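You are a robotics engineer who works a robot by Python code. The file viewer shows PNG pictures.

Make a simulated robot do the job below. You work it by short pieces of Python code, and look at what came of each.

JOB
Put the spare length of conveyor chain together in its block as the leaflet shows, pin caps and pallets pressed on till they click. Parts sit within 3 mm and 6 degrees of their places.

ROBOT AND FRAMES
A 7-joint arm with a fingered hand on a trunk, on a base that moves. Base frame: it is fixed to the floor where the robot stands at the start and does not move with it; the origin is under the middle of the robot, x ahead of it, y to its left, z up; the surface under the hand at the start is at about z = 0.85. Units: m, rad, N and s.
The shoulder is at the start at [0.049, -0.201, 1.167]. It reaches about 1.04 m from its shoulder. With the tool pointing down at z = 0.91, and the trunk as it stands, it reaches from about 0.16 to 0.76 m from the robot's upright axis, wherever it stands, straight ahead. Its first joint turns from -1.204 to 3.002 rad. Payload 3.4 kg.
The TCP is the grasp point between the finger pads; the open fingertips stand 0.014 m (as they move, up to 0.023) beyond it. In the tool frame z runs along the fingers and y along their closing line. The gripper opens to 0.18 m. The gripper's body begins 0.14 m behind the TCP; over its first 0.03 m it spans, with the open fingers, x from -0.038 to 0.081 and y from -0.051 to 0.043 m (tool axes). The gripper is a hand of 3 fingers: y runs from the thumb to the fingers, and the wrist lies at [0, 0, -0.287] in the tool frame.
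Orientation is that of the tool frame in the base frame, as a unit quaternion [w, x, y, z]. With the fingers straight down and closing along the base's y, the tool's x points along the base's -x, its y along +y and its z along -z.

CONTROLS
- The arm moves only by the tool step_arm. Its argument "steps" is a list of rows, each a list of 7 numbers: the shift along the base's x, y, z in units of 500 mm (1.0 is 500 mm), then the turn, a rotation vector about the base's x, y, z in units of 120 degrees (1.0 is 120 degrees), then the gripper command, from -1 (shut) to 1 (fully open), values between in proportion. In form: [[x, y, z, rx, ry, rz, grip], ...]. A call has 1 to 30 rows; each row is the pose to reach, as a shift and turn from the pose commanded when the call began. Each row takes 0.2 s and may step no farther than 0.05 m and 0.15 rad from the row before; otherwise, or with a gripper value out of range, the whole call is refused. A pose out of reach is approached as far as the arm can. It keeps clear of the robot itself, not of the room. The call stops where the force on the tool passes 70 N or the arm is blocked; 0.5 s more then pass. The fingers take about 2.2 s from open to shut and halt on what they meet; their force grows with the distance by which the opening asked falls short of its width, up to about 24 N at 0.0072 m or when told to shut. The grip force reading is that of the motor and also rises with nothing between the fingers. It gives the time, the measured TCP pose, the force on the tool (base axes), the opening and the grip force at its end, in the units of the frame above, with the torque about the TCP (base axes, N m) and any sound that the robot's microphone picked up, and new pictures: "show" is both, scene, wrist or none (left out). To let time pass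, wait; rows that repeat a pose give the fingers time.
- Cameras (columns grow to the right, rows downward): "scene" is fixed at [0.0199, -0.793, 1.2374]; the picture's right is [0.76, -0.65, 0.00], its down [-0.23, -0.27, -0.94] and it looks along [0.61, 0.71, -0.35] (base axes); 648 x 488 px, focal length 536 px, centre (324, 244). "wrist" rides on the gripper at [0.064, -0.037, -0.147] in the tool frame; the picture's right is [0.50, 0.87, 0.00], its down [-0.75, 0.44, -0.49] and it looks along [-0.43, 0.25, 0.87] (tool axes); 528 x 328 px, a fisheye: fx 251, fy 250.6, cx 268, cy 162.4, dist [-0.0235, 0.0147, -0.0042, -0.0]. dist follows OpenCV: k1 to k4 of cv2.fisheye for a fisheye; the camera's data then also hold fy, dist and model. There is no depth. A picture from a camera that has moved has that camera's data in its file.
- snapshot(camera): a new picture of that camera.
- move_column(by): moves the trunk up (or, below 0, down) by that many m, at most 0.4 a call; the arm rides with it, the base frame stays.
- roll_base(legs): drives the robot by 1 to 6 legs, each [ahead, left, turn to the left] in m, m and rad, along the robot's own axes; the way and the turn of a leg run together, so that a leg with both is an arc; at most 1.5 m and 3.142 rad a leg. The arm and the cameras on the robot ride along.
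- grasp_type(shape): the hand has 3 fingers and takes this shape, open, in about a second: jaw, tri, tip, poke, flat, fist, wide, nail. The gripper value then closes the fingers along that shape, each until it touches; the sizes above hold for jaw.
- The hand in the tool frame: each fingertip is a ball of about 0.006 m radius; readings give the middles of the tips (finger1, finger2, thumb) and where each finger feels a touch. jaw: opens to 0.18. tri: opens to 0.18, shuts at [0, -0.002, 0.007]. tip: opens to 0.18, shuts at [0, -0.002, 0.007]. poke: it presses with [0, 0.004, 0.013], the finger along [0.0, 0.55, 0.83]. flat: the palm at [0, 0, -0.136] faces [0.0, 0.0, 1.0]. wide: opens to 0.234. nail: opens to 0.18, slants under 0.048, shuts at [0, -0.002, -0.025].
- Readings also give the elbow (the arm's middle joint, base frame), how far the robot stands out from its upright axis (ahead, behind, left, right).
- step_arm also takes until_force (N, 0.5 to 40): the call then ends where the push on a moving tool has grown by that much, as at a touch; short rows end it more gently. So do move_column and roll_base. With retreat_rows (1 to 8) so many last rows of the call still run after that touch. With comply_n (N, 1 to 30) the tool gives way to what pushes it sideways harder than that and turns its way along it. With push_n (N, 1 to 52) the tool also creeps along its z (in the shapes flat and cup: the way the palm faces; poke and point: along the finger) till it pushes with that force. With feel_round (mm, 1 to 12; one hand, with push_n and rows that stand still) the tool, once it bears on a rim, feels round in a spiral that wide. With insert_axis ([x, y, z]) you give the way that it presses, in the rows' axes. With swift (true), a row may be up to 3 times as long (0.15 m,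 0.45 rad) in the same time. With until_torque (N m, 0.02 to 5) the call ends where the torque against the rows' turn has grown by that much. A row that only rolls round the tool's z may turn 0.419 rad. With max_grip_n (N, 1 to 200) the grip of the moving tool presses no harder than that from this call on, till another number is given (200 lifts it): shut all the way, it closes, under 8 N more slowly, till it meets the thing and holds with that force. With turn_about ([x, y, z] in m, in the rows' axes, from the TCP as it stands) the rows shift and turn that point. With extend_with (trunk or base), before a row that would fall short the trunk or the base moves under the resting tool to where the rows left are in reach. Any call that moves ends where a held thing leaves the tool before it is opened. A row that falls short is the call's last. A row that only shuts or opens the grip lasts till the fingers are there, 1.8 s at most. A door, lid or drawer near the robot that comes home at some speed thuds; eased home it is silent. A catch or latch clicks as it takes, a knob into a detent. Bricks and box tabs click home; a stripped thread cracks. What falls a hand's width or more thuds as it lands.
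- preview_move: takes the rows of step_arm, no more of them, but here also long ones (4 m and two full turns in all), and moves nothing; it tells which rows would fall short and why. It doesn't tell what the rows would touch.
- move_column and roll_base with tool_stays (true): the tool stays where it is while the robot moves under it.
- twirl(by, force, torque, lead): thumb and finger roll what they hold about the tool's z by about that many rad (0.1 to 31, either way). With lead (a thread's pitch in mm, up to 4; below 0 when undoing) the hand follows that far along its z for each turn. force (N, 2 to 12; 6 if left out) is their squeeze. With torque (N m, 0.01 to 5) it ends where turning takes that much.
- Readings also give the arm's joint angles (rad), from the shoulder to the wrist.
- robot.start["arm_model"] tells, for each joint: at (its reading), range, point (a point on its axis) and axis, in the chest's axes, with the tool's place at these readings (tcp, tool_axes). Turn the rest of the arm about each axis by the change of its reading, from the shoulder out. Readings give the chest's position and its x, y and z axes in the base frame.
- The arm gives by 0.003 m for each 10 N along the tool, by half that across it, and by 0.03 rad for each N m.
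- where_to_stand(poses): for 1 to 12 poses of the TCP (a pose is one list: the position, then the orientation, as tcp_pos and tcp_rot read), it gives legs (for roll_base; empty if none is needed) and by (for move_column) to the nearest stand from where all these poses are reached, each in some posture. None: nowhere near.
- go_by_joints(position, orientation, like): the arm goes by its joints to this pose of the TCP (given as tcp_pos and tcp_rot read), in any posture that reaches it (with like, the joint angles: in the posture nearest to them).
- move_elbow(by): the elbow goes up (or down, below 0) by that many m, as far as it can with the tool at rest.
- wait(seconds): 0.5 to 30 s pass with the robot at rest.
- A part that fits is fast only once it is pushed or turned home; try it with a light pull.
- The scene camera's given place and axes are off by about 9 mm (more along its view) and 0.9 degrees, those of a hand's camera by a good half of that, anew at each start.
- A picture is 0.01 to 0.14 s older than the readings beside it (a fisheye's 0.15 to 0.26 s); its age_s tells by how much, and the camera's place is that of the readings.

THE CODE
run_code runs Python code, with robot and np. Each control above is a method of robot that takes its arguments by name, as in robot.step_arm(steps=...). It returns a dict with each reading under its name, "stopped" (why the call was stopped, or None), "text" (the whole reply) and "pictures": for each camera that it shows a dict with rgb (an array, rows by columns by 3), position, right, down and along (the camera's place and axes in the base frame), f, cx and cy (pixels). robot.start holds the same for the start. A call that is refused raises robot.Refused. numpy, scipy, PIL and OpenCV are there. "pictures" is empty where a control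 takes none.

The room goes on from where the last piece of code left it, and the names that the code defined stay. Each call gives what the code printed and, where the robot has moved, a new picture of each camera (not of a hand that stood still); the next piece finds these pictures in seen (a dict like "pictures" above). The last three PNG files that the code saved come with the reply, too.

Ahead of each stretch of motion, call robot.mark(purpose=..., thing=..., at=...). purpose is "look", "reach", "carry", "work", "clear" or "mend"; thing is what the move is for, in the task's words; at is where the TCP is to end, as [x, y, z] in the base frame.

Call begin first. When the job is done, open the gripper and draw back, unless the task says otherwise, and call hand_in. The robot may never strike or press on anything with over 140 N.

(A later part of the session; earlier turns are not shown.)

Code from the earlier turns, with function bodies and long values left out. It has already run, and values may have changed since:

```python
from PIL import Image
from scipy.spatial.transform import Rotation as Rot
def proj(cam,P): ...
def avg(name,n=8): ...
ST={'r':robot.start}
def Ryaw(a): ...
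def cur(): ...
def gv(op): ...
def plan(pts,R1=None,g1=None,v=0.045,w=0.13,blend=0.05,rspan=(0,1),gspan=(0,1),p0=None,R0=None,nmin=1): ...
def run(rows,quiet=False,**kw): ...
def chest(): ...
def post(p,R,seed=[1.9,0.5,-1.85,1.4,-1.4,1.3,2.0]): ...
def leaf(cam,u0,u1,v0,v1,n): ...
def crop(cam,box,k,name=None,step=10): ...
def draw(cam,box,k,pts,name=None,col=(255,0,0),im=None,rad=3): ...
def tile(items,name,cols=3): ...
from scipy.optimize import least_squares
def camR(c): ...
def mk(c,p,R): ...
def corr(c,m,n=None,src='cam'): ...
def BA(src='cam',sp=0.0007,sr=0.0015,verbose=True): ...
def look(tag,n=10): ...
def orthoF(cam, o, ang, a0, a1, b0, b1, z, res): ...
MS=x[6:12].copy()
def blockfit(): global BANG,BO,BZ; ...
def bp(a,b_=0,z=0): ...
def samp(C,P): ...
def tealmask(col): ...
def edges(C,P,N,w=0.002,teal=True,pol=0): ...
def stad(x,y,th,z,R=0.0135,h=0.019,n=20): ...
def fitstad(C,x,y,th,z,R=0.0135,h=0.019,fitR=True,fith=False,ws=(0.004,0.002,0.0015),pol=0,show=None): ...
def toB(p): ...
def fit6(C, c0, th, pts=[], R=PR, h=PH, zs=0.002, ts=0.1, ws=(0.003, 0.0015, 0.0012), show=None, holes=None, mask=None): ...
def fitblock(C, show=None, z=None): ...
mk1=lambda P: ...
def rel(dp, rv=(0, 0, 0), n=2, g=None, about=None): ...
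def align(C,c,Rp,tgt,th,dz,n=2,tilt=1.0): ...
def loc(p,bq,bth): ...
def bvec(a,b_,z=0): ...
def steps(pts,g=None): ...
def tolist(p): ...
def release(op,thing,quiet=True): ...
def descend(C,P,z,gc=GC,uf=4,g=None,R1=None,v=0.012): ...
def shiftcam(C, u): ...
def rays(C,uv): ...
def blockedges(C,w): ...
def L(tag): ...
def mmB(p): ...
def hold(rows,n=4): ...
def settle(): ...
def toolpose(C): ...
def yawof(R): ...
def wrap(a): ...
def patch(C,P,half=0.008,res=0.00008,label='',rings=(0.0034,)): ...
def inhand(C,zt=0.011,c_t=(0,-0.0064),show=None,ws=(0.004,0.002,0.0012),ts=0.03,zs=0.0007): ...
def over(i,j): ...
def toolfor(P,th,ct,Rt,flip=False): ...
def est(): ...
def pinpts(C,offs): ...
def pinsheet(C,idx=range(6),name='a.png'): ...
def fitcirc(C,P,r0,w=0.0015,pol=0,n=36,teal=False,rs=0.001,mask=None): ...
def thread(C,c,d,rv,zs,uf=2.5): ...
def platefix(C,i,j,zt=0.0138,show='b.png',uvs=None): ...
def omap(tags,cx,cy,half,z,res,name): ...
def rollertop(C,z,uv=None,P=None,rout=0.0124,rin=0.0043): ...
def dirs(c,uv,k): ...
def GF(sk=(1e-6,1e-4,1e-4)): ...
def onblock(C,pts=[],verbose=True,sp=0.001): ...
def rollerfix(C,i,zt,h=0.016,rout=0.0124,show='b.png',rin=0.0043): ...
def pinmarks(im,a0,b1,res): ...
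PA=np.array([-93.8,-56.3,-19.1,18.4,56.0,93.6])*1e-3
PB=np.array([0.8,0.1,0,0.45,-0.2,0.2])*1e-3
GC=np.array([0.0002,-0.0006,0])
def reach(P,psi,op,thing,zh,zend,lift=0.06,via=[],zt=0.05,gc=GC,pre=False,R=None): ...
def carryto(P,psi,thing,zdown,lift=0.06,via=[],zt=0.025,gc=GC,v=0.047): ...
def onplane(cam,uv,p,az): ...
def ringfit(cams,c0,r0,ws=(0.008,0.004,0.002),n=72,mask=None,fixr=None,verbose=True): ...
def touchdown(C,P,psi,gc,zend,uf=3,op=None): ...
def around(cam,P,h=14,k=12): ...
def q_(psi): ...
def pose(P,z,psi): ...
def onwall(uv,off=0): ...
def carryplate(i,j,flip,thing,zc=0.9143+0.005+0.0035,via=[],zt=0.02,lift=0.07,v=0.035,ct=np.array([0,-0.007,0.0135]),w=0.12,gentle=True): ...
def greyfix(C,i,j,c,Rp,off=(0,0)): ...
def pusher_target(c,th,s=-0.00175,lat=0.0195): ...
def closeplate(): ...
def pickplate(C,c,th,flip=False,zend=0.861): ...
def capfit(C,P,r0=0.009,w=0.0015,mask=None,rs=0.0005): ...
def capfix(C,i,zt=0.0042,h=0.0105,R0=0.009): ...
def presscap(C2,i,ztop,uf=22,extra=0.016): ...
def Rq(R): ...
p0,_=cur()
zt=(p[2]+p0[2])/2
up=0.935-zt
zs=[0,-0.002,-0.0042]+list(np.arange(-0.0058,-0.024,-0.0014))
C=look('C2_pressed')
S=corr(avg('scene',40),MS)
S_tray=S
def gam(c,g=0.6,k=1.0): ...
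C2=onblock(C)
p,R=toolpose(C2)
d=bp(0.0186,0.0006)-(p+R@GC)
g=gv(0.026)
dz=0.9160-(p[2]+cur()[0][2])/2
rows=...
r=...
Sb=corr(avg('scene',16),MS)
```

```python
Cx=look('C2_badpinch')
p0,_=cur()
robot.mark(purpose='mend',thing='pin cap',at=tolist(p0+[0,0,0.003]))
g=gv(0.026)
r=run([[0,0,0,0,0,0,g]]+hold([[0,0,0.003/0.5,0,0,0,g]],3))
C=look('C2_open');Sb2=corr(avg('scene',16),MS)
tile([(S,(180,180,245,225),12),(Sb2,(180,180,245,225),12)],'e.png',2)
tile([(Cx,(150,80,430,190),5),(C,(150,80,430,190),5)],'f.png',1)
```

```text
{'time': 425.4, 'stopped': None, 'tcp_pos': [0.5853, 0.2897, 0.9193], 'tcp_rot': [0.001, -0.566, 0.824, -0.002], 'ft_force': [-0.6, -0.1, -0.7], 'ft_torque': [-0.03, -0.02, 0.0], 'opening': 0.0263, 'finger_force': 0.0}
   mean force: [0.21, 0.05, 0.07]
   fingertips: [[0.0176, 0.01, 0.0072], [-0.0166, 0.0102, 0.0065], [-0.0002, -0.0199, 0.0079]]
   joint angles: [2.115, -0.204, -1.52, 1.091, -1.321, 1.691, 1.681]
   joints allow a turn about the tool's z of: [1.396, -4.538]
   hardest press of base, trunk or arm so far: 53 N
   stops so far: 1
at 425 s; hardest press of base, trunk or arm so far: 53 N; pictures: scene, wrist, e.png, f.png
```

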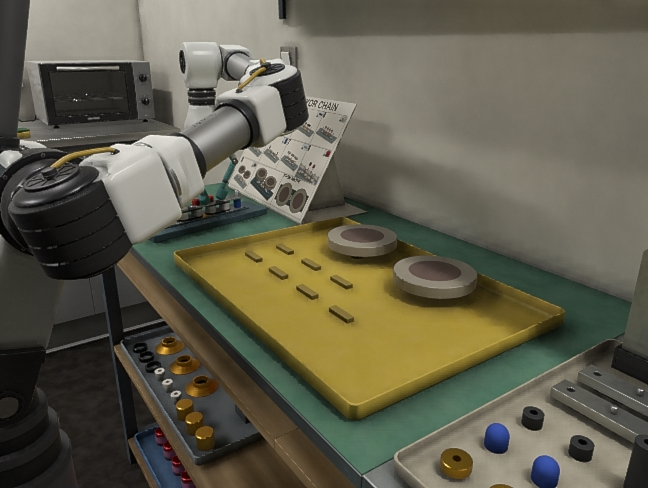

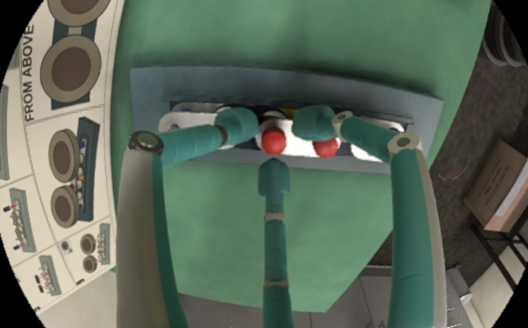

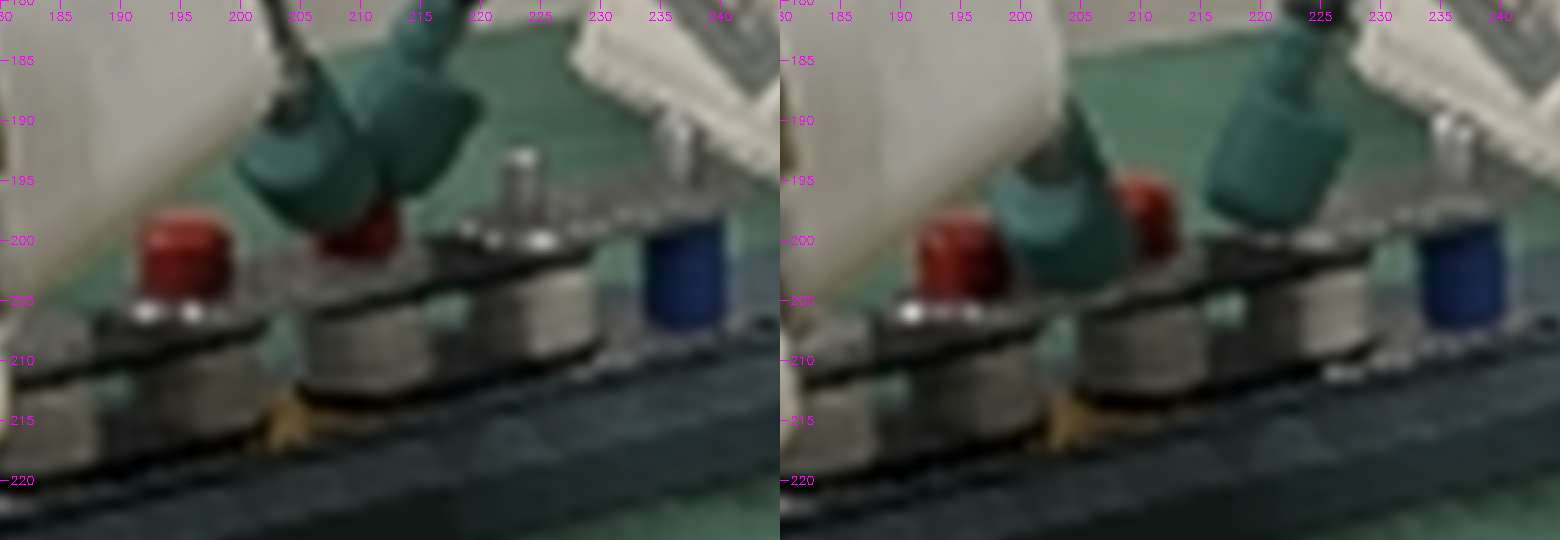

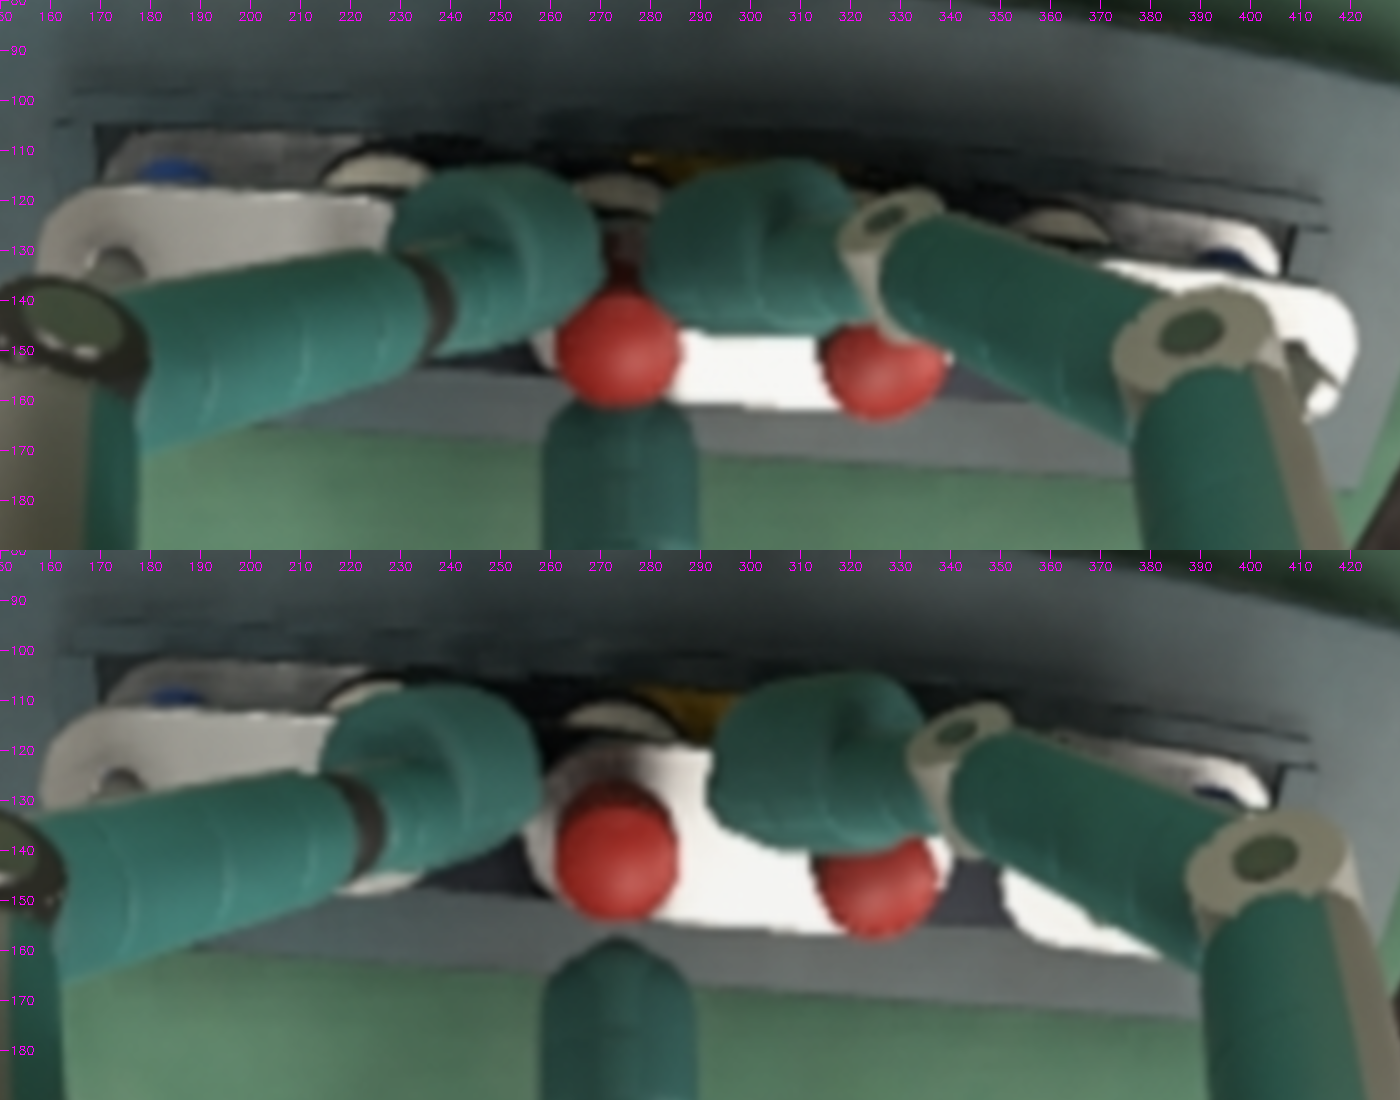

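```python
P1=np.array([0.6825,-0.2892,0.891]);P2=np.array([0.7118,-0.0862,0.891])
r=reach(P1,np.radians(40),0.160,'pallet',0.917,0.889,lift=0.04,zt=0.028,gc=np.zeros(3))
C=look('P1_pre');S=corr(avg('scene'),MS)
Image.fromarray(crop(C,(0,0,528,328),2.4,step=50)).save('e.png')
```

```text
16 every row is in reach
{'time': 430.3, 'stopped': None, 'tcp_pos': [0.6835, -0.2882, 0.9171], 'tcp_rot': [0.002, -0.342, 0.94, -0.001], 'ft_force': [0.1, -0.2, -0.4], 'ft_torque': [0.01, 0.01, -0.02], 'opening': 0.1613, 'finger_force': 0.1}
   mean force: [-0.03, -0.1, -0.12]
   fingertips: [[0.075, 0.0431, 0.0079], [-0.0733, 0.0427, 0.0083], [0.0, -0.0855, 0.0079]]
   joint angles: [2.091, 1.009, -1.536, 1.492, -1.456, 1.833, 1.374]
   joints allow a turn about the tool's z of: [1.571, -4.363]
   hardest press of base, trunk or arm so far: 53 N
   stops so far: 1
at 430 s; hardest press of base, trunk or arm so far: 53 N; pictures: scene, wrist, e.png
```

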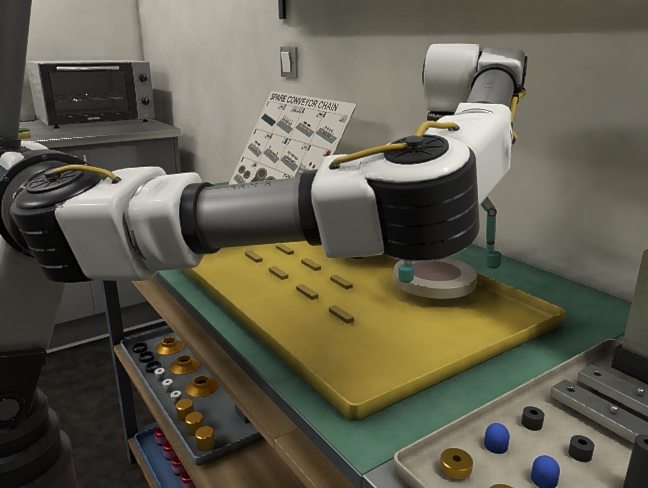

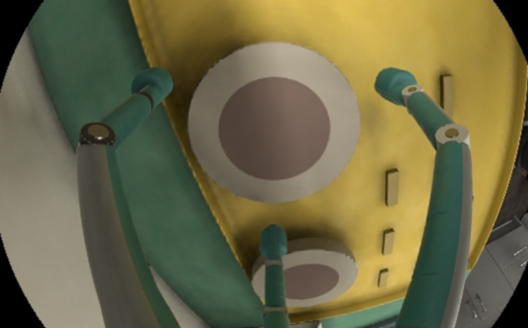

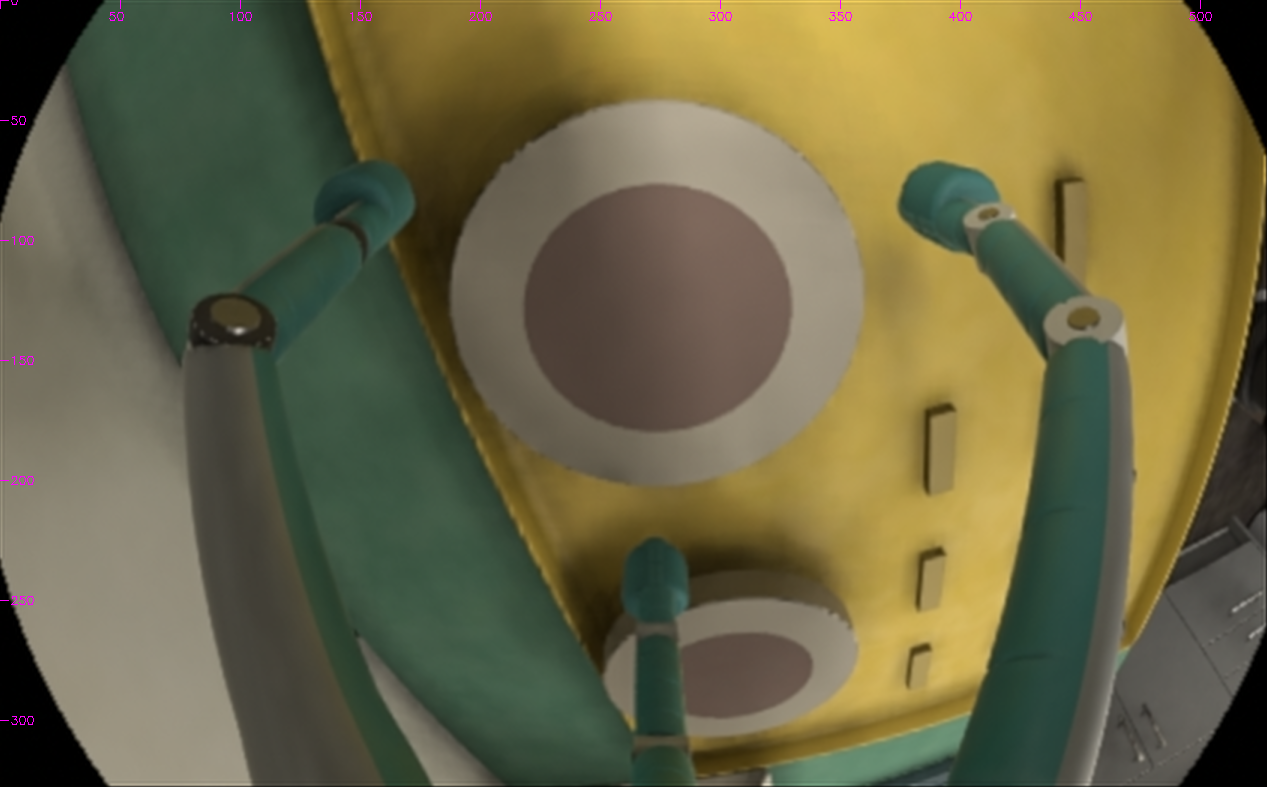

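```python
print(ST['r']['elbow'])
o=fitcirc(C,P1,0.0678,w=0.003,n=90,rs=0.01);print(o)
o2=fitcirc(C,P1,0.0425,w=0.003,n=90,rs=0.01);print(o2)
p,R=toolpose(C);print(p)
a_=np.linspace(0,2*np.pi,73)[:-1];NN=np.c_[np.cos(a_),np.sin(a_),0*a_]
draw(C,(170,25,380,220),5,np.r_[o[0]+o[1]*NN,o2[0]+o2[1]*NN],'e.png',rad=1,col=(0,255,0));
```

```text
[0.3919, -0.4761, 1.1127]
(array([ 0.6828, -0.2881,  0.891 ]), np.float64(0.06781173211999761), 90, np.float64(0.19414838723137706))
(array([ 0.6829, -0.2879,  0.891 ]), np.float64(0.04313422834967039), 90, np.float64(0.08877067695692992))
[ 0.6835 -0.2887  0.9178]
at 430 s; hardest press of base, trunk or arm so far: 53 N; pictures: e.png
```

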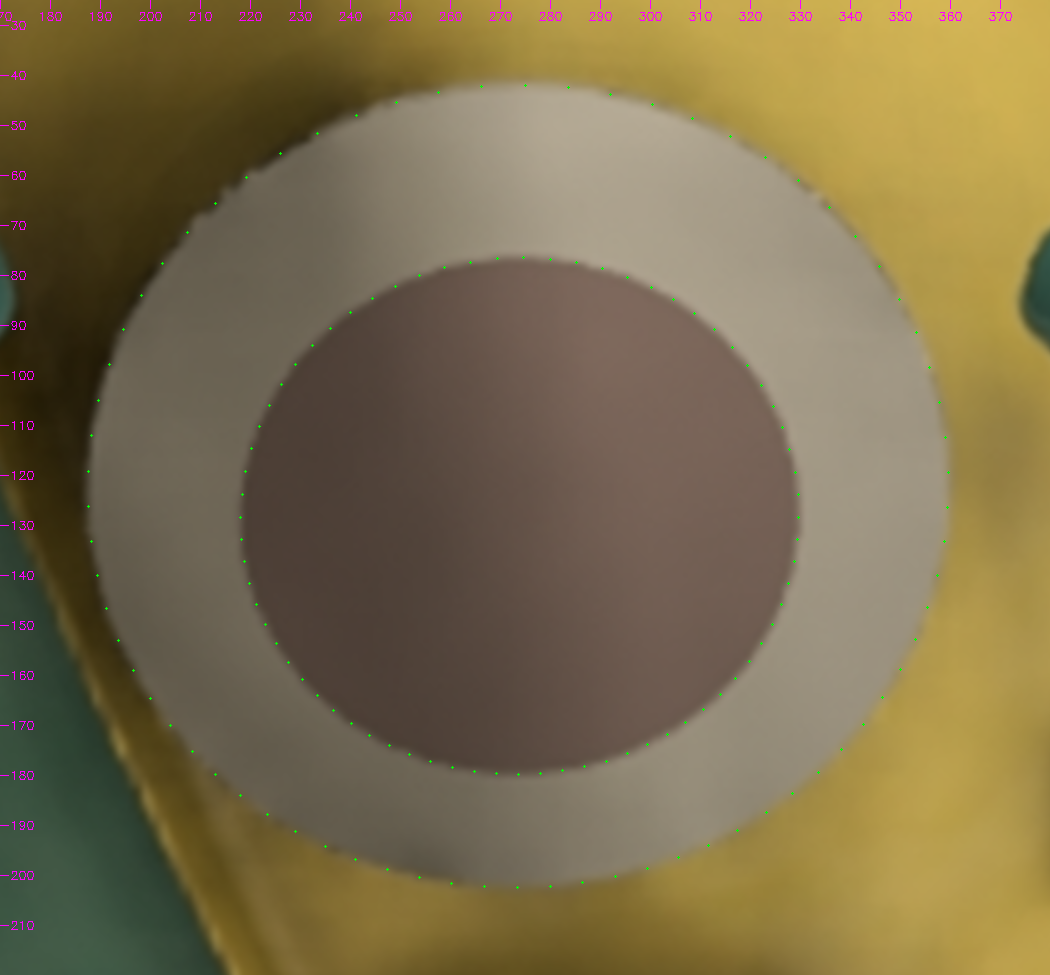

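```python
d=o[0]-p;d[2]=0
dz=0.8900-(p[2]+cur()[0][2])/2
rows=[tolist([d[0]/0.5,d[1]/0.5,dz*f/0.5,0,0,0,gv(op)]) for f,op in ((0.2,0.160),(0.5,0.158),(0.8,0.155),(1,0.151))]
r=run(rows,until_force=5)
if not r['stopped']:
    r=run([[0,0,0,0,0,0,-1]]*4,max_grip_n=20)
C=look('P1_grip');S=corr(avg('scene'),MS)
Image.fromarray(crop(S,(380,230,510,320),8)).save('e.png')
```

```text
{'time': 432.0, 'stopped': None, 'tcp_pos': [0.681, -0.2898, 0.8887], 'tcp_rot': [0.002, -0.342, 0.94, -0.001], 'ft_force': [-0.5, 0.9, 0.0], 'ft_torque': [0.01, -0.01, 0.04], 'opening': 0.1497, 'finger_force': 0.2}
   fingertips: [[0.07, 0.0404, 0.0067], [-0.0711, 0.04, 0.0085], [-0.0001, -0.0815, 0.0069]]
   joint angles: [2.047, 1.026, -1.543, 1.525, -1.473, 1.785, 1.382]
   joints allow a turn about the tool's z of: [1.571, -4.363]
   hardest press of base, trunk or arm so far: 53 N
   stops so far: 1
{'time': 433.6, 'stopped': None, 'tcp_pos': [0.681, -0.29, 0.8887], 'tcp_rot': [0.002, -0.342, 0.94, -0.001], 'ft_force': [-0.1, -0.4, 0.2], 'ft_torque': [0.01, 0.01, -0.01], 'opening': 0.1249, 'finger_force': 19.9}
   mean force: [-0.07, -0.21, 0.02]
   fingertips: [[0.0609, 0.0374, 0.0065], [-0.0613, 0.0375, 0.0068], [0.0001, -0.069, 0.0081]]
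   touch: [[0.0581, 0.0353, 0.0067], [-0.0583, 0.0349, 0.0068], [0.0001, -0.0652, 0.0069]]
   joint angles: [2.047, 1.026, -1.543, 1.524, -1.473, 1.785, 1.382]
   joints allow a turn about the tool's z of: [1.571, -4.363]
   hardest press of base, trunk or arm so far: 53 N
   stops so far: 1
at 434 s; hardest press of base, trunk or arm so far: 53 N; pictures: scene, wrist, e.png
```

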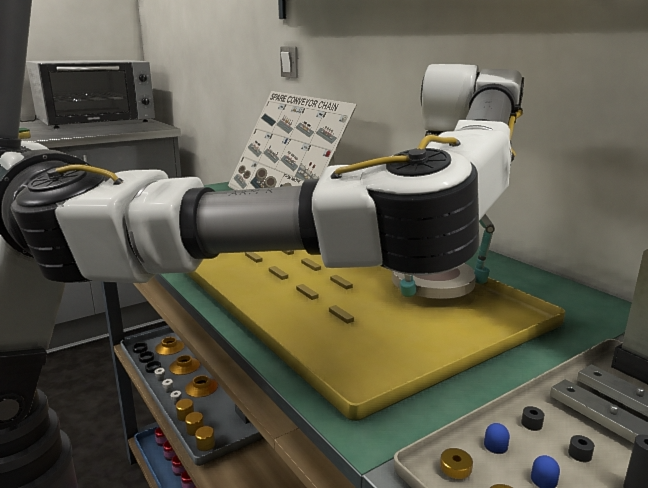

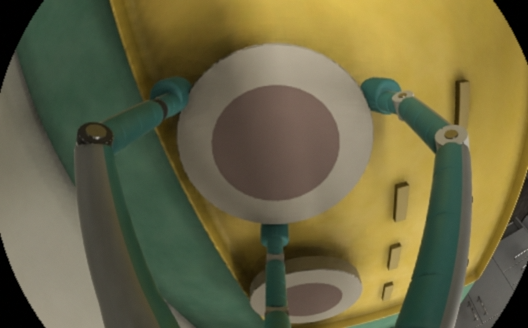

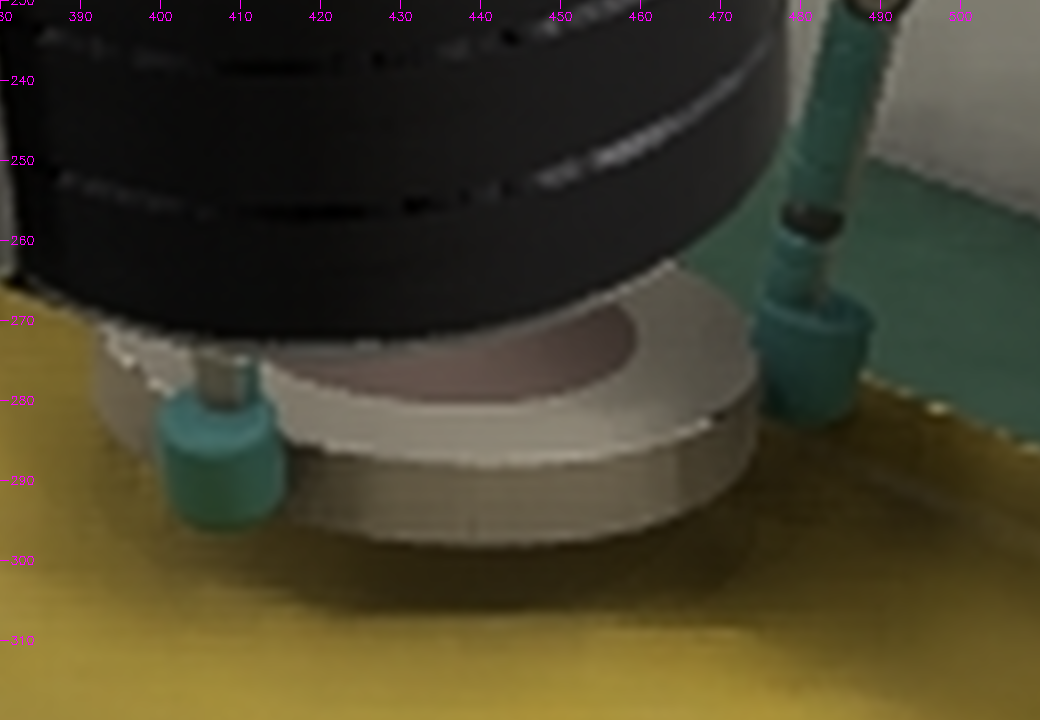

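```python
Cg=C
robot.mark(purpose='carry',thing='pallet',at=tolist(bp(0.0748,0,0.934)))
p0,R0=est()
rows=plan([p0+[0,0,0.07],np.array([0.66,-0.04,0.985])],Ryaw(np.radians(105)),rspan=(0.12,1),blend=0.045,v=0.04,w=0.145,p0=p0,R0=R0)
t=robot.preview_move(steps=rows)['text'];print(len(rows),t)
if 'every row' in t: r=run(hold(rows,3))
C=look('P1_mid');S=corr(avg('scene',30),MS)
p,R=toolpose(C);uv=proj(S,p+[0,0,-0.02]);print(p,uv)
Image.fromarray(crop(gam(S,0.7,1.5),(uv[0]-45,uv[1]-30,uv[0]+45,uv[1]+25),14,step=5)).save('e.png')
```

```text
11 every row is in reach
fingertips at the last pose, as now bent (base frame): [[0.64, -0.109, 0.976], [0.608, 0.009, 0.976], [0.726, -0.022, 0.976]]
{'time': 436.5, 'stopped': None, 'tcp_pos': [0.66, -0.0405, 0.9826], 'tcp_rot': [-0.002, 0.793, -0.609, 0.002], 'ft_force': [0.3, 0.2, -4.5], 'ft_torque': [0.03, 0.04, -0.03], 'opening': 0.1249, 'finger_force': 19.8}
   mean force: [-0.27, 0.06, -2.38]
   fingertips: [[0.0609, 0.0374, 0.0065], [-0.0606, 0.0359, 0.0065], [0.0001, -0.069, 0.0081]]
   touch: [[0.0576, 0.035, 0.007], [-0.058, 0.034, 0.0072], [0.0, -0.0659, 0.0071]]
   joint angles: [2.217, 0.541, -1.552, 1.48, -1.264, 1.808, 0.716]
   joints allow a turn about the tool's z of: [2.618, -3.665]
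   hardest press of base, trunk or arm so far: 53 N
   stops so far: 1
[ 0.6609 -0.0392  0.9847] [325.8785 198.0361]
at 437 s; hardest press of base, trunk or arm so far: 53 N; pictures: scene, wrist, e.png
```

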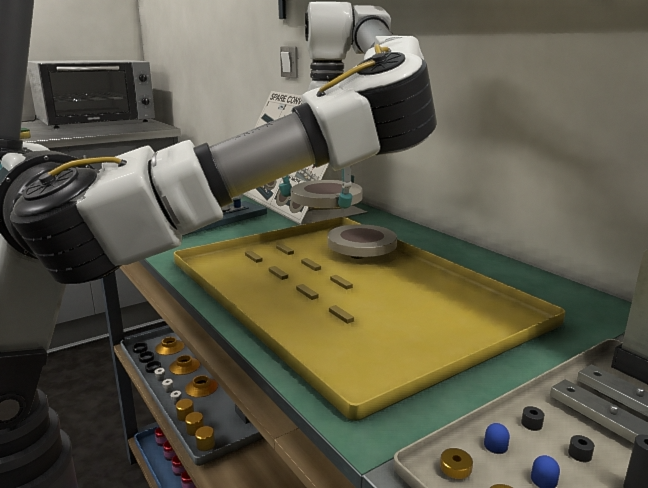

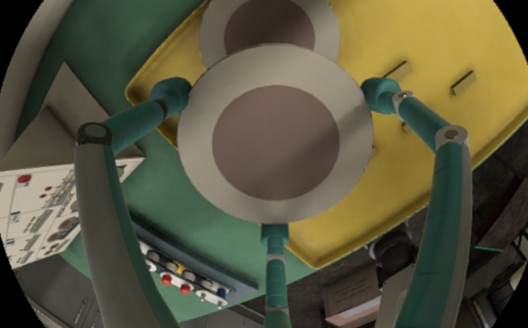

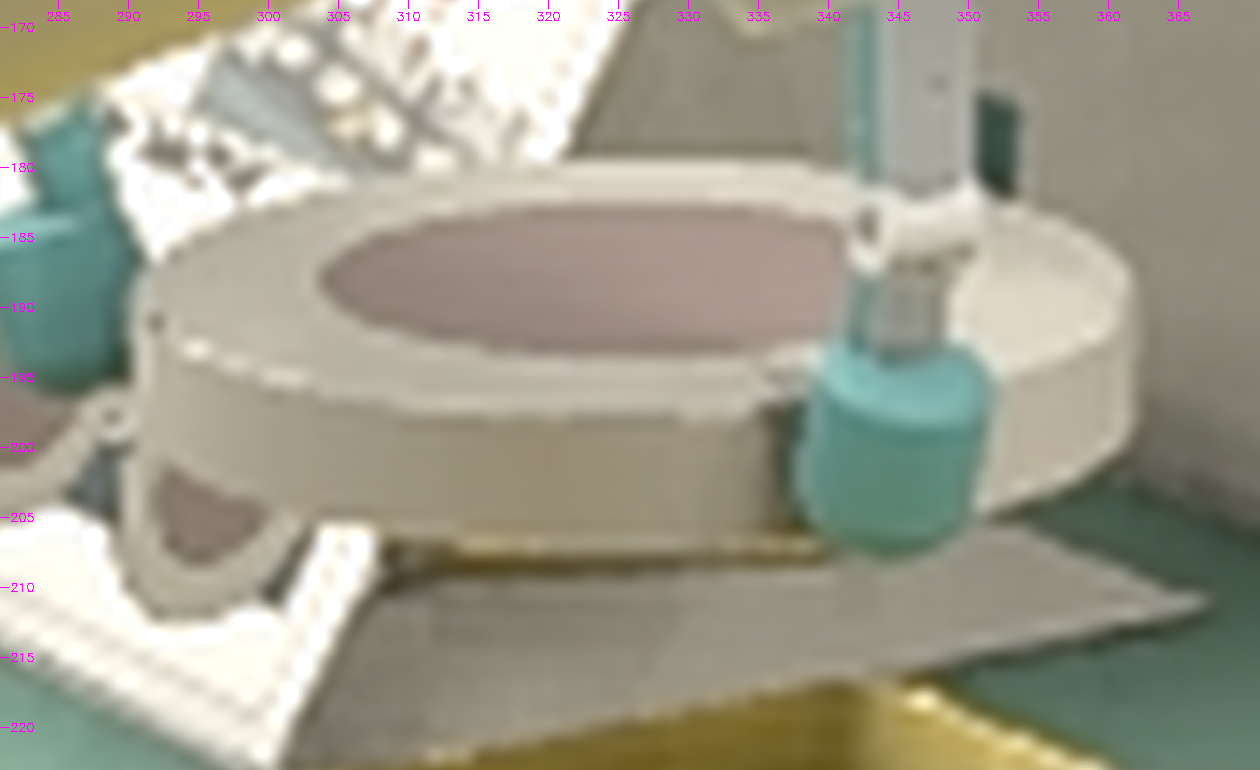

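```python
S_mid=S
bx=(300,197,355,216)
Dd=dict(S);Dd['rgb']=np.clip(128+3*(S['f32']-S_tray['f32']*np.median(S['f32'][212:216,315:335])/np.median(S_tray['f32'][212:216,315:335])),0,255).astype(np.uint8)
tile([(gam(S,0.8,1.8),bx,22),(gam(S_tray,0.8,1.8),bx,22),(Dd,bx,22)],'e.png',1)
np.set_printoptions(linewidth=250)
for y in range(204,212): print(y,(S['f32'][y,306:344:2,0]-S['f32'][y,306:344:2,2]).round().astype(int),S['f32'][y,306:344:2,1].round().astype(int))
```

```text
204 [ 21  23  23  24  24  25  25  25  25  25  25  24  23  21  20  16  -2 -16 -15] [78 79 77 77 75 74 73 73 74 74 75 75 76 71 66 44 51 69 67]
205 [ 22  26  24  24  26  27  26  25  25  25  25  24  23  22  22  20   8  -9 -13] [85 76 80 78 76 74 74 73 72 74 75 75 76 71 65 42 36 66 67]
206 [21 26 24 24 30 32 30 27 25 25 25 24 23 23 25 26 20  3 -7] [168  89  82  81  79  76  74  74  73  76  77  78  75  70  64  46  37  60  60]
207 [20 21 22 24 32 36 32 27 25 24 24 24 23 25 28 31 29 14  1] [183  73  47  48  76  84  78  78  77  77  78  80  73  65  68  71  73  51  55]
208 [18 16 18 21 28 31 28 24 23 22 21 21 21 23 25 27 26 18  9] [182  59  46  33  35  38  38  38  40  40  39  39  45  45  45  44  45  50  69]
209 [17 14 14 16 20 21 21 20 19 18 18 17 18 18 19 19 19 16 13] [182  65  29  28  31  32  36  34  35  42  41  50  62  63  72  72  79  80  73]
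210 [16 13 12 13 15 15 16 16 16 16 15 16 16 16 15 15 15 15 14] [166  34  32  47  60  54  61  63  63  65  66  68  76  76  79  78  78  78  73]
211 [15 13 12 13 13 13 14 14 15 15 15 15 15 15 15 15 15 15 14] [111  46  54  53  58  57  58  61  61  64  66  67  72  76  77  77  76  77  73]
at 437 s; hardest press of base, trunk or arm so far: 53 N; pictures: e.png
```

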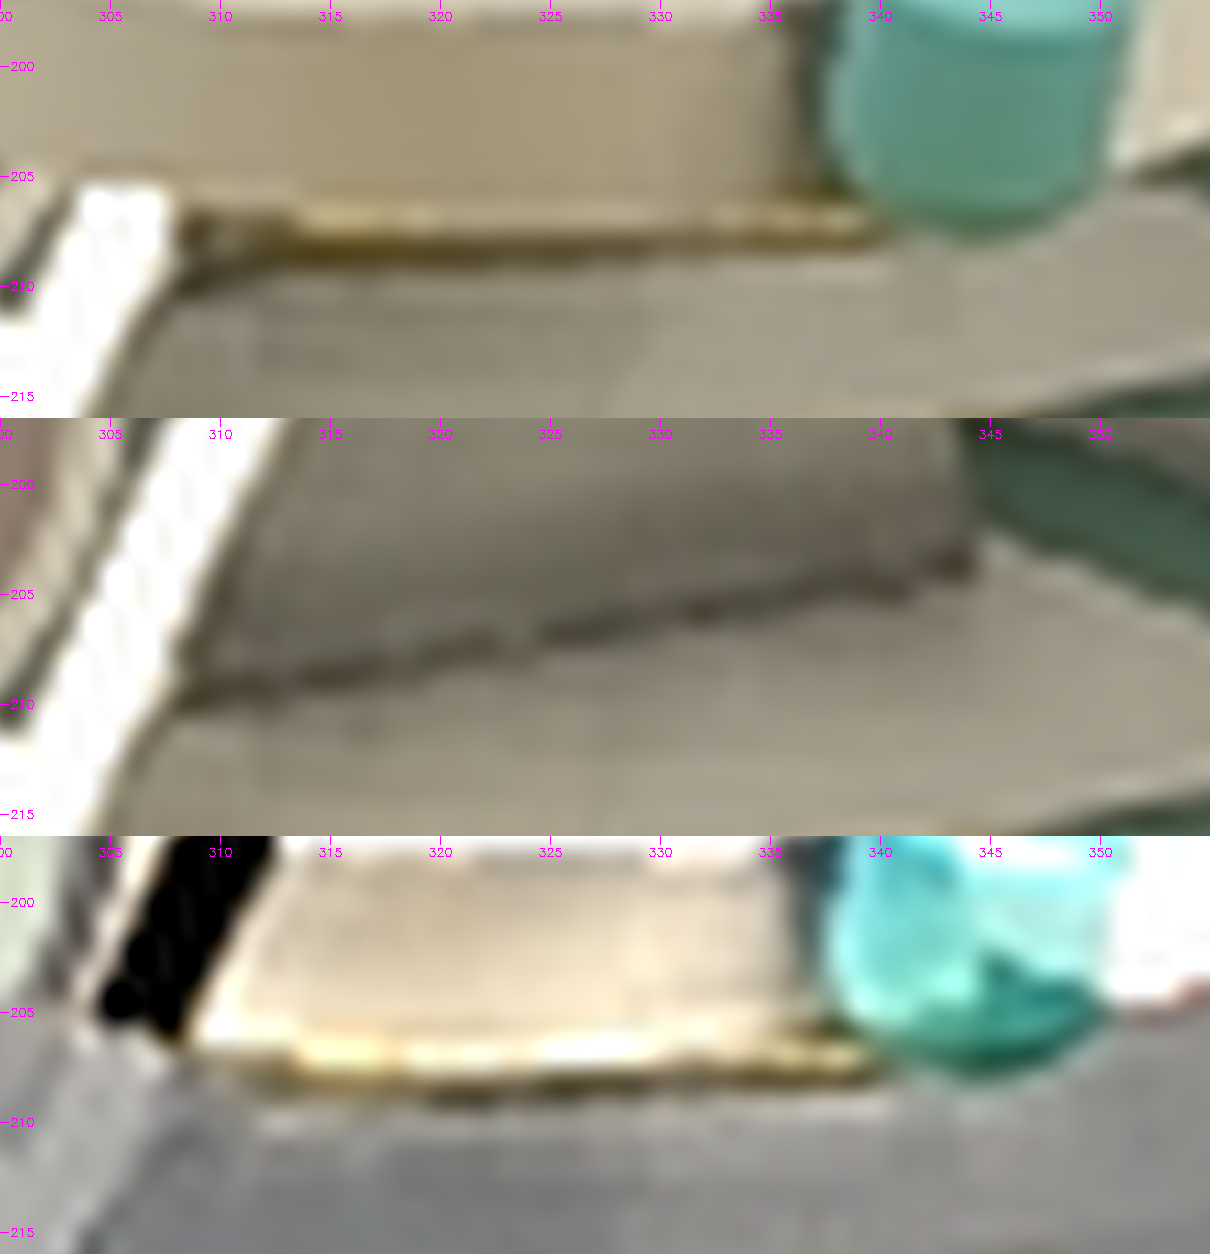

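```python
def discfit(C,verbose=True,z0=-0.002,tilt=False):
    # disc top (outer rim and brown inlay) in the tool frame
    p,R=toolpose(C);v=np.array([0,0.0007,z0,0,0.]);a=np.linspace(0,2*np.pi,120,endpoint=False)
    for w in (0.003,0.0015,0.001):
        Rd=R@Rot.from_rotvec([v[3],v[4],0]).as_matrix();N=np.c_[np.cos(a),np.sin(a),0*a]@Rd.T;c=p+R@v[:3];obs=[]
        for r_ in (RO,RI):
            E,ok,st=edges(C,c+r_*N,N,w,teal=(r_==RO));obs.append(rays(C,proj(C,E[ok])))
        def res(u):
            Rd=R@Rot.from_rotvec([u[3],u[4],0]).as_matrix();c=p+R@u[:3];n=Rd[:,2];out=[]
            for D,r_,s_ in zip(obs,(RO,RI),(0.0004,0.0002)):
                E=C['position']+D*(((c-C['position'])@n)/(D@n))[:,None];out.append((np.linalg.norm(E-c,axis=1)-r_)/s_)
            return np.r_[np.concatenate(out),u[3:]/(0.05 if tilt else 1e-5)]
        o=least_squares(res,v,loss='soft_l1',x_scale=[.001]*3+[.01]*2);v=o.x
    if verbose: print('disc in hand mm',(v[:3]*1e3).round(2),'tilt deg',np.degrees(v[3:]).round(2),[len(D) for D in obs],'med',np.median(np.abs(o.fun)).round(2))
    return v
RO,RI=0.0678,0.0431
for c_ in (Cg,C):
    discfit(c_);discfit(c_,tilt=True)
vin=discfit(C)
print(over(4,5),np.degrees(over(4,5)[1]))
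```

```text
disc in hand mm [-0.23  1.48 -1.01] tilt deg [0. 0.] [111, 120] med 0.5
disc in hand mm [-0.25  1.43 -1.21] tilt deg [0.03 0.39] [107, 120] med 0.45
disc in hand mm [-0.26  1.63 -0.71] tilt deg [0. 0.] [109, 120] med 0.58
disc in hand mm [-0.24  1.58 -1.07] tilt deg [0.23 0.52] [108, 120] med 0.51
disc in hand mm [-0.26  1.63 -0.71] tilt deg [0. 0.] [109, 120] med 0.58
(array([0.6428, 0.2922, 0.    ]), np.float64(0.08318377367182803)) 4.766079155367201
at 437 s; hardest press of base, trunk or arm so far: 53 N; pictures: none, as the robot has not moved
```

```python
Pf,angf=over(4,5);psi=np.radians(140.5);Rb=Ryaw(psi);tg=Pf-Rb@np.array([vin[0],vin[1],0]);tg[2]=0.959
p0,R0=est()
rows=plan([tg+[0,-0.03,0.018],tg],Rb,rspan=(0,0.85),blend=0.03,v=0.04,w=0.14,p0=p0,R0=R0)
t=robot.preview_move(steps=rows)['text'];print(len(rows),t)
if 'every row' in t: r=run(hold(rows,4))
C=look('P1_over');S=corr(avg('scene',40),MS)
p,R=toolpose(C);uv=proj(S,p+[0,0,-0.03]);print(p,uv)
Image.fromarray(crop(gam(S,0.7,1.5),(uv[0]-38,uv[1]-25,uv[0]+38,uv[1]+28),17,step=5)).save('e.png')
Image.fromarray(crop(C,(0,0,528,328),2.4,step=50)).save('f.png')
```

```text
10 every row is in reach
fingertips at the last pose, as now bent (base frame): [[0.666, 0.226, 0.951], [0.573, 0.304, 0.951], [0.687, 0.346, 0.951]]
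{'time': 440.1, 'stopped': None, 'tcp_pos': [0.6437, 0.2948, 0.9582], 'tcp_rot': [0.0, 0.94, -0.341, 0.001], 'ft_force': [0.1, -0.5, -3.0], 'ft_torque': [0.04, 0.01, 0.0], 'opening': 0.1248, 'finger_force': 20.1}
   mean force: [0.08, 0.04, -2.58]
   fingertips: [[0.0608, 0.0363, 0.0066], [-0.0606, 0.0359, 0.0065], [0.0001, -0.069, 0.0081]]
   touch: [[0.0579, 0.0342, 0.0069], [-0.0577, 0.0344, 0.0087], [0.0004, -0.0654, 0.0071]]
   joint angles: [2.169, -0.283, -1.539, 0.78, -1.295, 1.752, 0.216]
   joints allow a turn about the tool's z of: [2.793, -3.142]
   hardest press of base, trunk or arm so far: 53 N
   stops so far: 1
[0.6436 0.2934 0.9593] [229.2994 184.5799]
at 440 s; hardest press of base, trunk or arm so far: 53 N; pictures: scene, wrist, e.png, f.png
```

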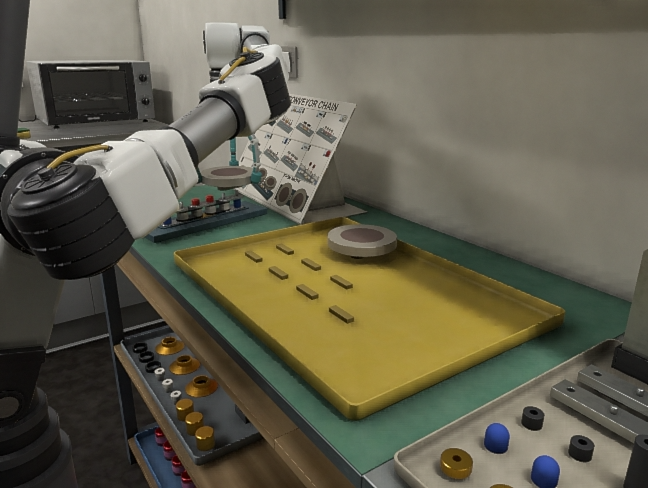

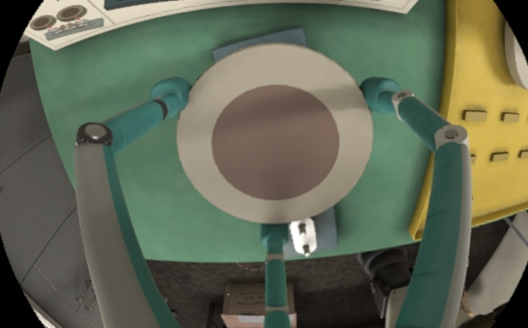

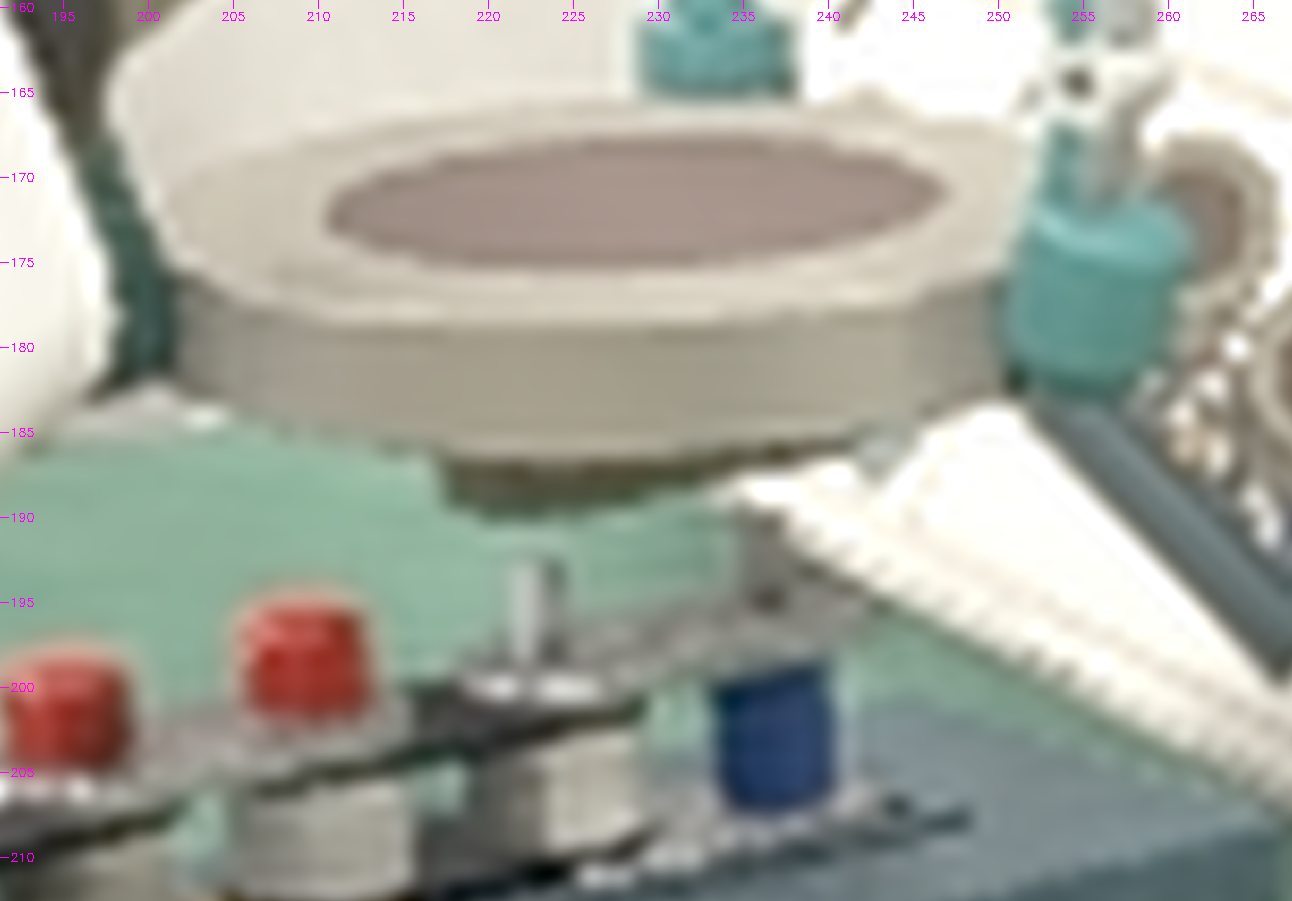

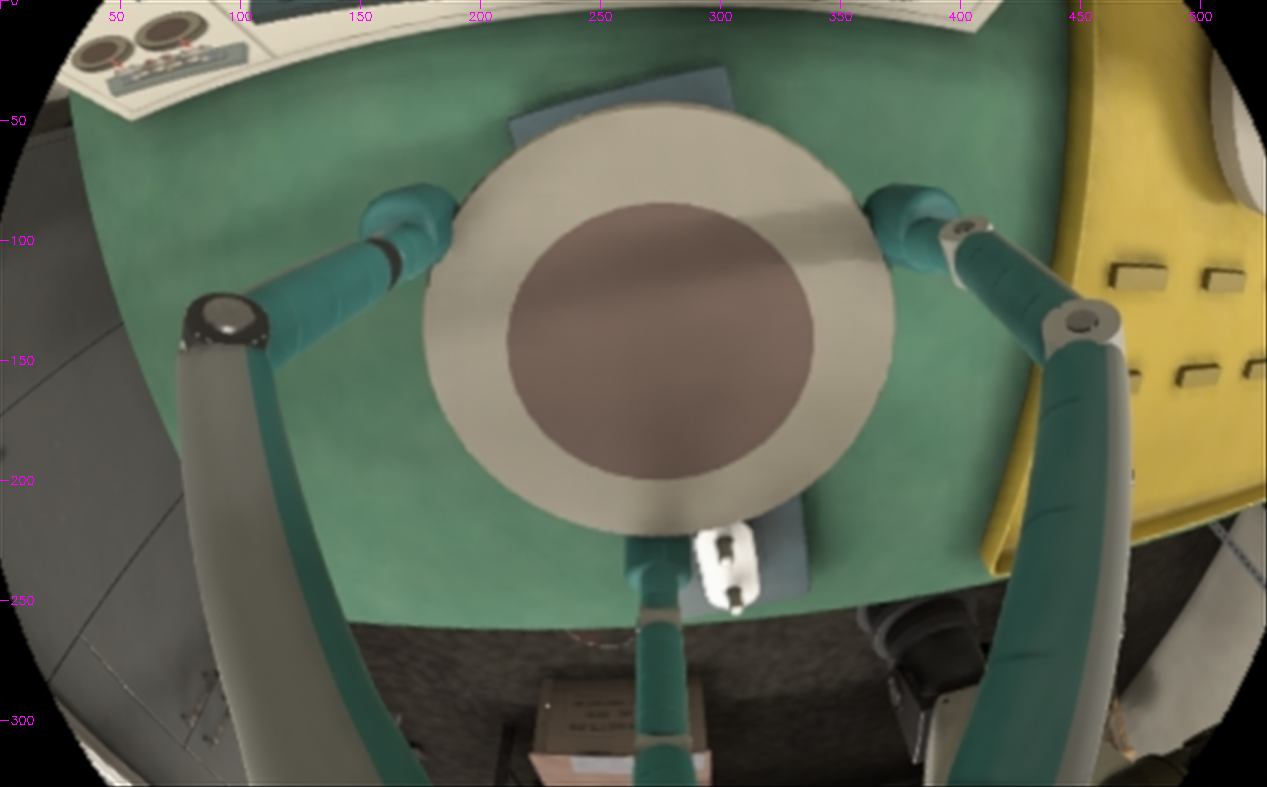

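```python
from scipy.ndimage import map_coordinates
C2=onblock(C);vin=discfit(C2);p,R=toolpose(C2);dc=p+R@vin[:3];print('disc top centre',dc.round(4),mmB(dc),'target',mmB(Pf))
pinsheet(C2,[0,1],'g.png')
def outline(cen,th,Rf,z,hl=0.01875,n=60):
    u=np.array([np.cos(th),np.sin(th),0]);a=np.linspace(-np.pi/2,np.pi/2,n)
    e1=cen*[1,1,0]+hl*u+Rf*np.c_[np.cos(th+a),np.sin(th+a),0*a];e2=cen*[1,1,0]-hl*u-Rf*np.c_[np.cos(th+a),np.sin(th+a),0*a]
    t=np.linspace(0,1,n)[:,None]
    return np.r_[e1,e1[-1]*(1-t)+e2[0]*t,e2,e2[-1]*(1-t)+e1[0]*t]+[0,0,z]
Y=S['f32']@np.array([0.3,0.59,0.11])
np.set_printoptions(linewidth=250)
print('    ',np.arange(214,244))
for y in range(185,200): print(y,Y[y,214:244].round().astype(int))
print(proj(S,np.array([bp(PA[i],PB[i],z) for i in (4,5) for z in (0.9141,0.903)])).round(2),proj(S,dc).round(2))
bx=(198,160,262,205);im=draw(gam(S,0.7,1.5),bx,20,outline(dc,angf,0.0115,dc[2]-0.037),rad=1)
draw(S,bx,20,np.r_[dc+RO*NN,dc+RI*NN,dc-[0,0,0.018]+RO*NN,[bp(PA[i],PB[i],z) for i in (4,5) for z in (0.9141,0.899)]],'e.png',im=im,rad=2,col=(0,0,255));
```

```text
cam shift mm [1.02 1.66 0.15] deg [-0.    0.01 -0.  ] edges [(4, -0.0), (46, 0.15), (40, -0.03), (30, -0.0)] pts []
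disc in hand mm [-0.19  1.25 -0.63] tilt deg [0. 0.] [111, 120] med 0.52
disc top centre [0.6437 0.2942 0.9601] [75.86  1.95] target [74.8 -0. ]
     [214 215 216 217 218 219 220 221 222 223 224 225 226 227 228 229 230 231 232 233 234 235 236 237 238 239 240 241 242 243]
185 [85 85 86 87 89 89 89 90 90 90 90 90 90 89 89 89 88 88 87 88 89 90 93 94 95 90 91 83 75 87]
186 [ 76  75  80  70  78  86  92  93  92  91  91  91  91  91  91  86  86  76  64  62  52  51  50  34  45  49  56  61  93 111]
187 [101 102 104  69  43  42  42  40  39  49  49  49  40  38  38  37  38  37  34  35  37  54  62  64  80 122 157 159 107  97]
188 [101 101 103  78  41  37  37  34  31  32  32  33  31  31  30  32  36  38  40  64  91 140 172 185 172 166 178 184 142 127]
189 [ 97  99  98  82  47  41  37  35  32  32  35  34  36  38  38  49  69  77  84  99 117 110 157 168 179 172 167 165 158 171]
190 [ 93  93  93  94  87  78  54  52  52  52  63  59  70  82  91  87  84  80  73  74  72  62  65  73 140 177 178 174 170 169]
191 [ 95  94  94  96  97  99  99 102 101  99  97  90  88  87  88  85  82  80  75  76  77  61  54  61 111 130 167 181 180 167]
192 [ 95  94  94  95  95  96  97  97  94  90  91  94  90  89  87  83  82  80  75  74  80  63  57  58  72 110 134 142 168 171]
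193 [ 95  96  98  97  98  98  97  99 106  83  59  88  87  85  83  80  78  75  73  71  76  61  53  56  52  46  73 122 152 146]
194 [ 93  95  96  96  96  97  96 100 115  88  60  84  88  88  87  85  84  82  79  74  72  56  46  44  56  58  57  55  80 135]
195 [ 91  93  96  96  96  96  95  98 115  90  70  85  89  87  85  81  78  71  69  70  64  54  35  35  60  67  68  73  69  58]
196 [ 93  90  93  93  94  94  92  95 113  91  71  76  77  80  77  71  66  65  70  66  60  68  65  60  64  69  72  72  67  61]
197 [ 94  92  93  94  94  93  84  79 104  73  52  66  76  82  82  67  61  72  80  79  72  75  77  76  76  71  71  71  67  71]
198 [91 86 89 94 85 73 70 64 93 58 39 64 75 68 69 69 71 77 83 71 70 63 63 65 71 63 62 80 79 80]
199 [90 88 87 89 74 73 67 71 72 68 73 75 75 72 88 82 81 66 62 59 61 48 41 32 25 26 50 88 91 84]
[[223.01 192.42]
 [223.31 196.99]
 [236.11 189.59]
 [236.36 194.08]] [228.37 171.69]
at 440 s; hardest press of base, trunk or arm so far: 53 N; pictures: g.png, e.png
```

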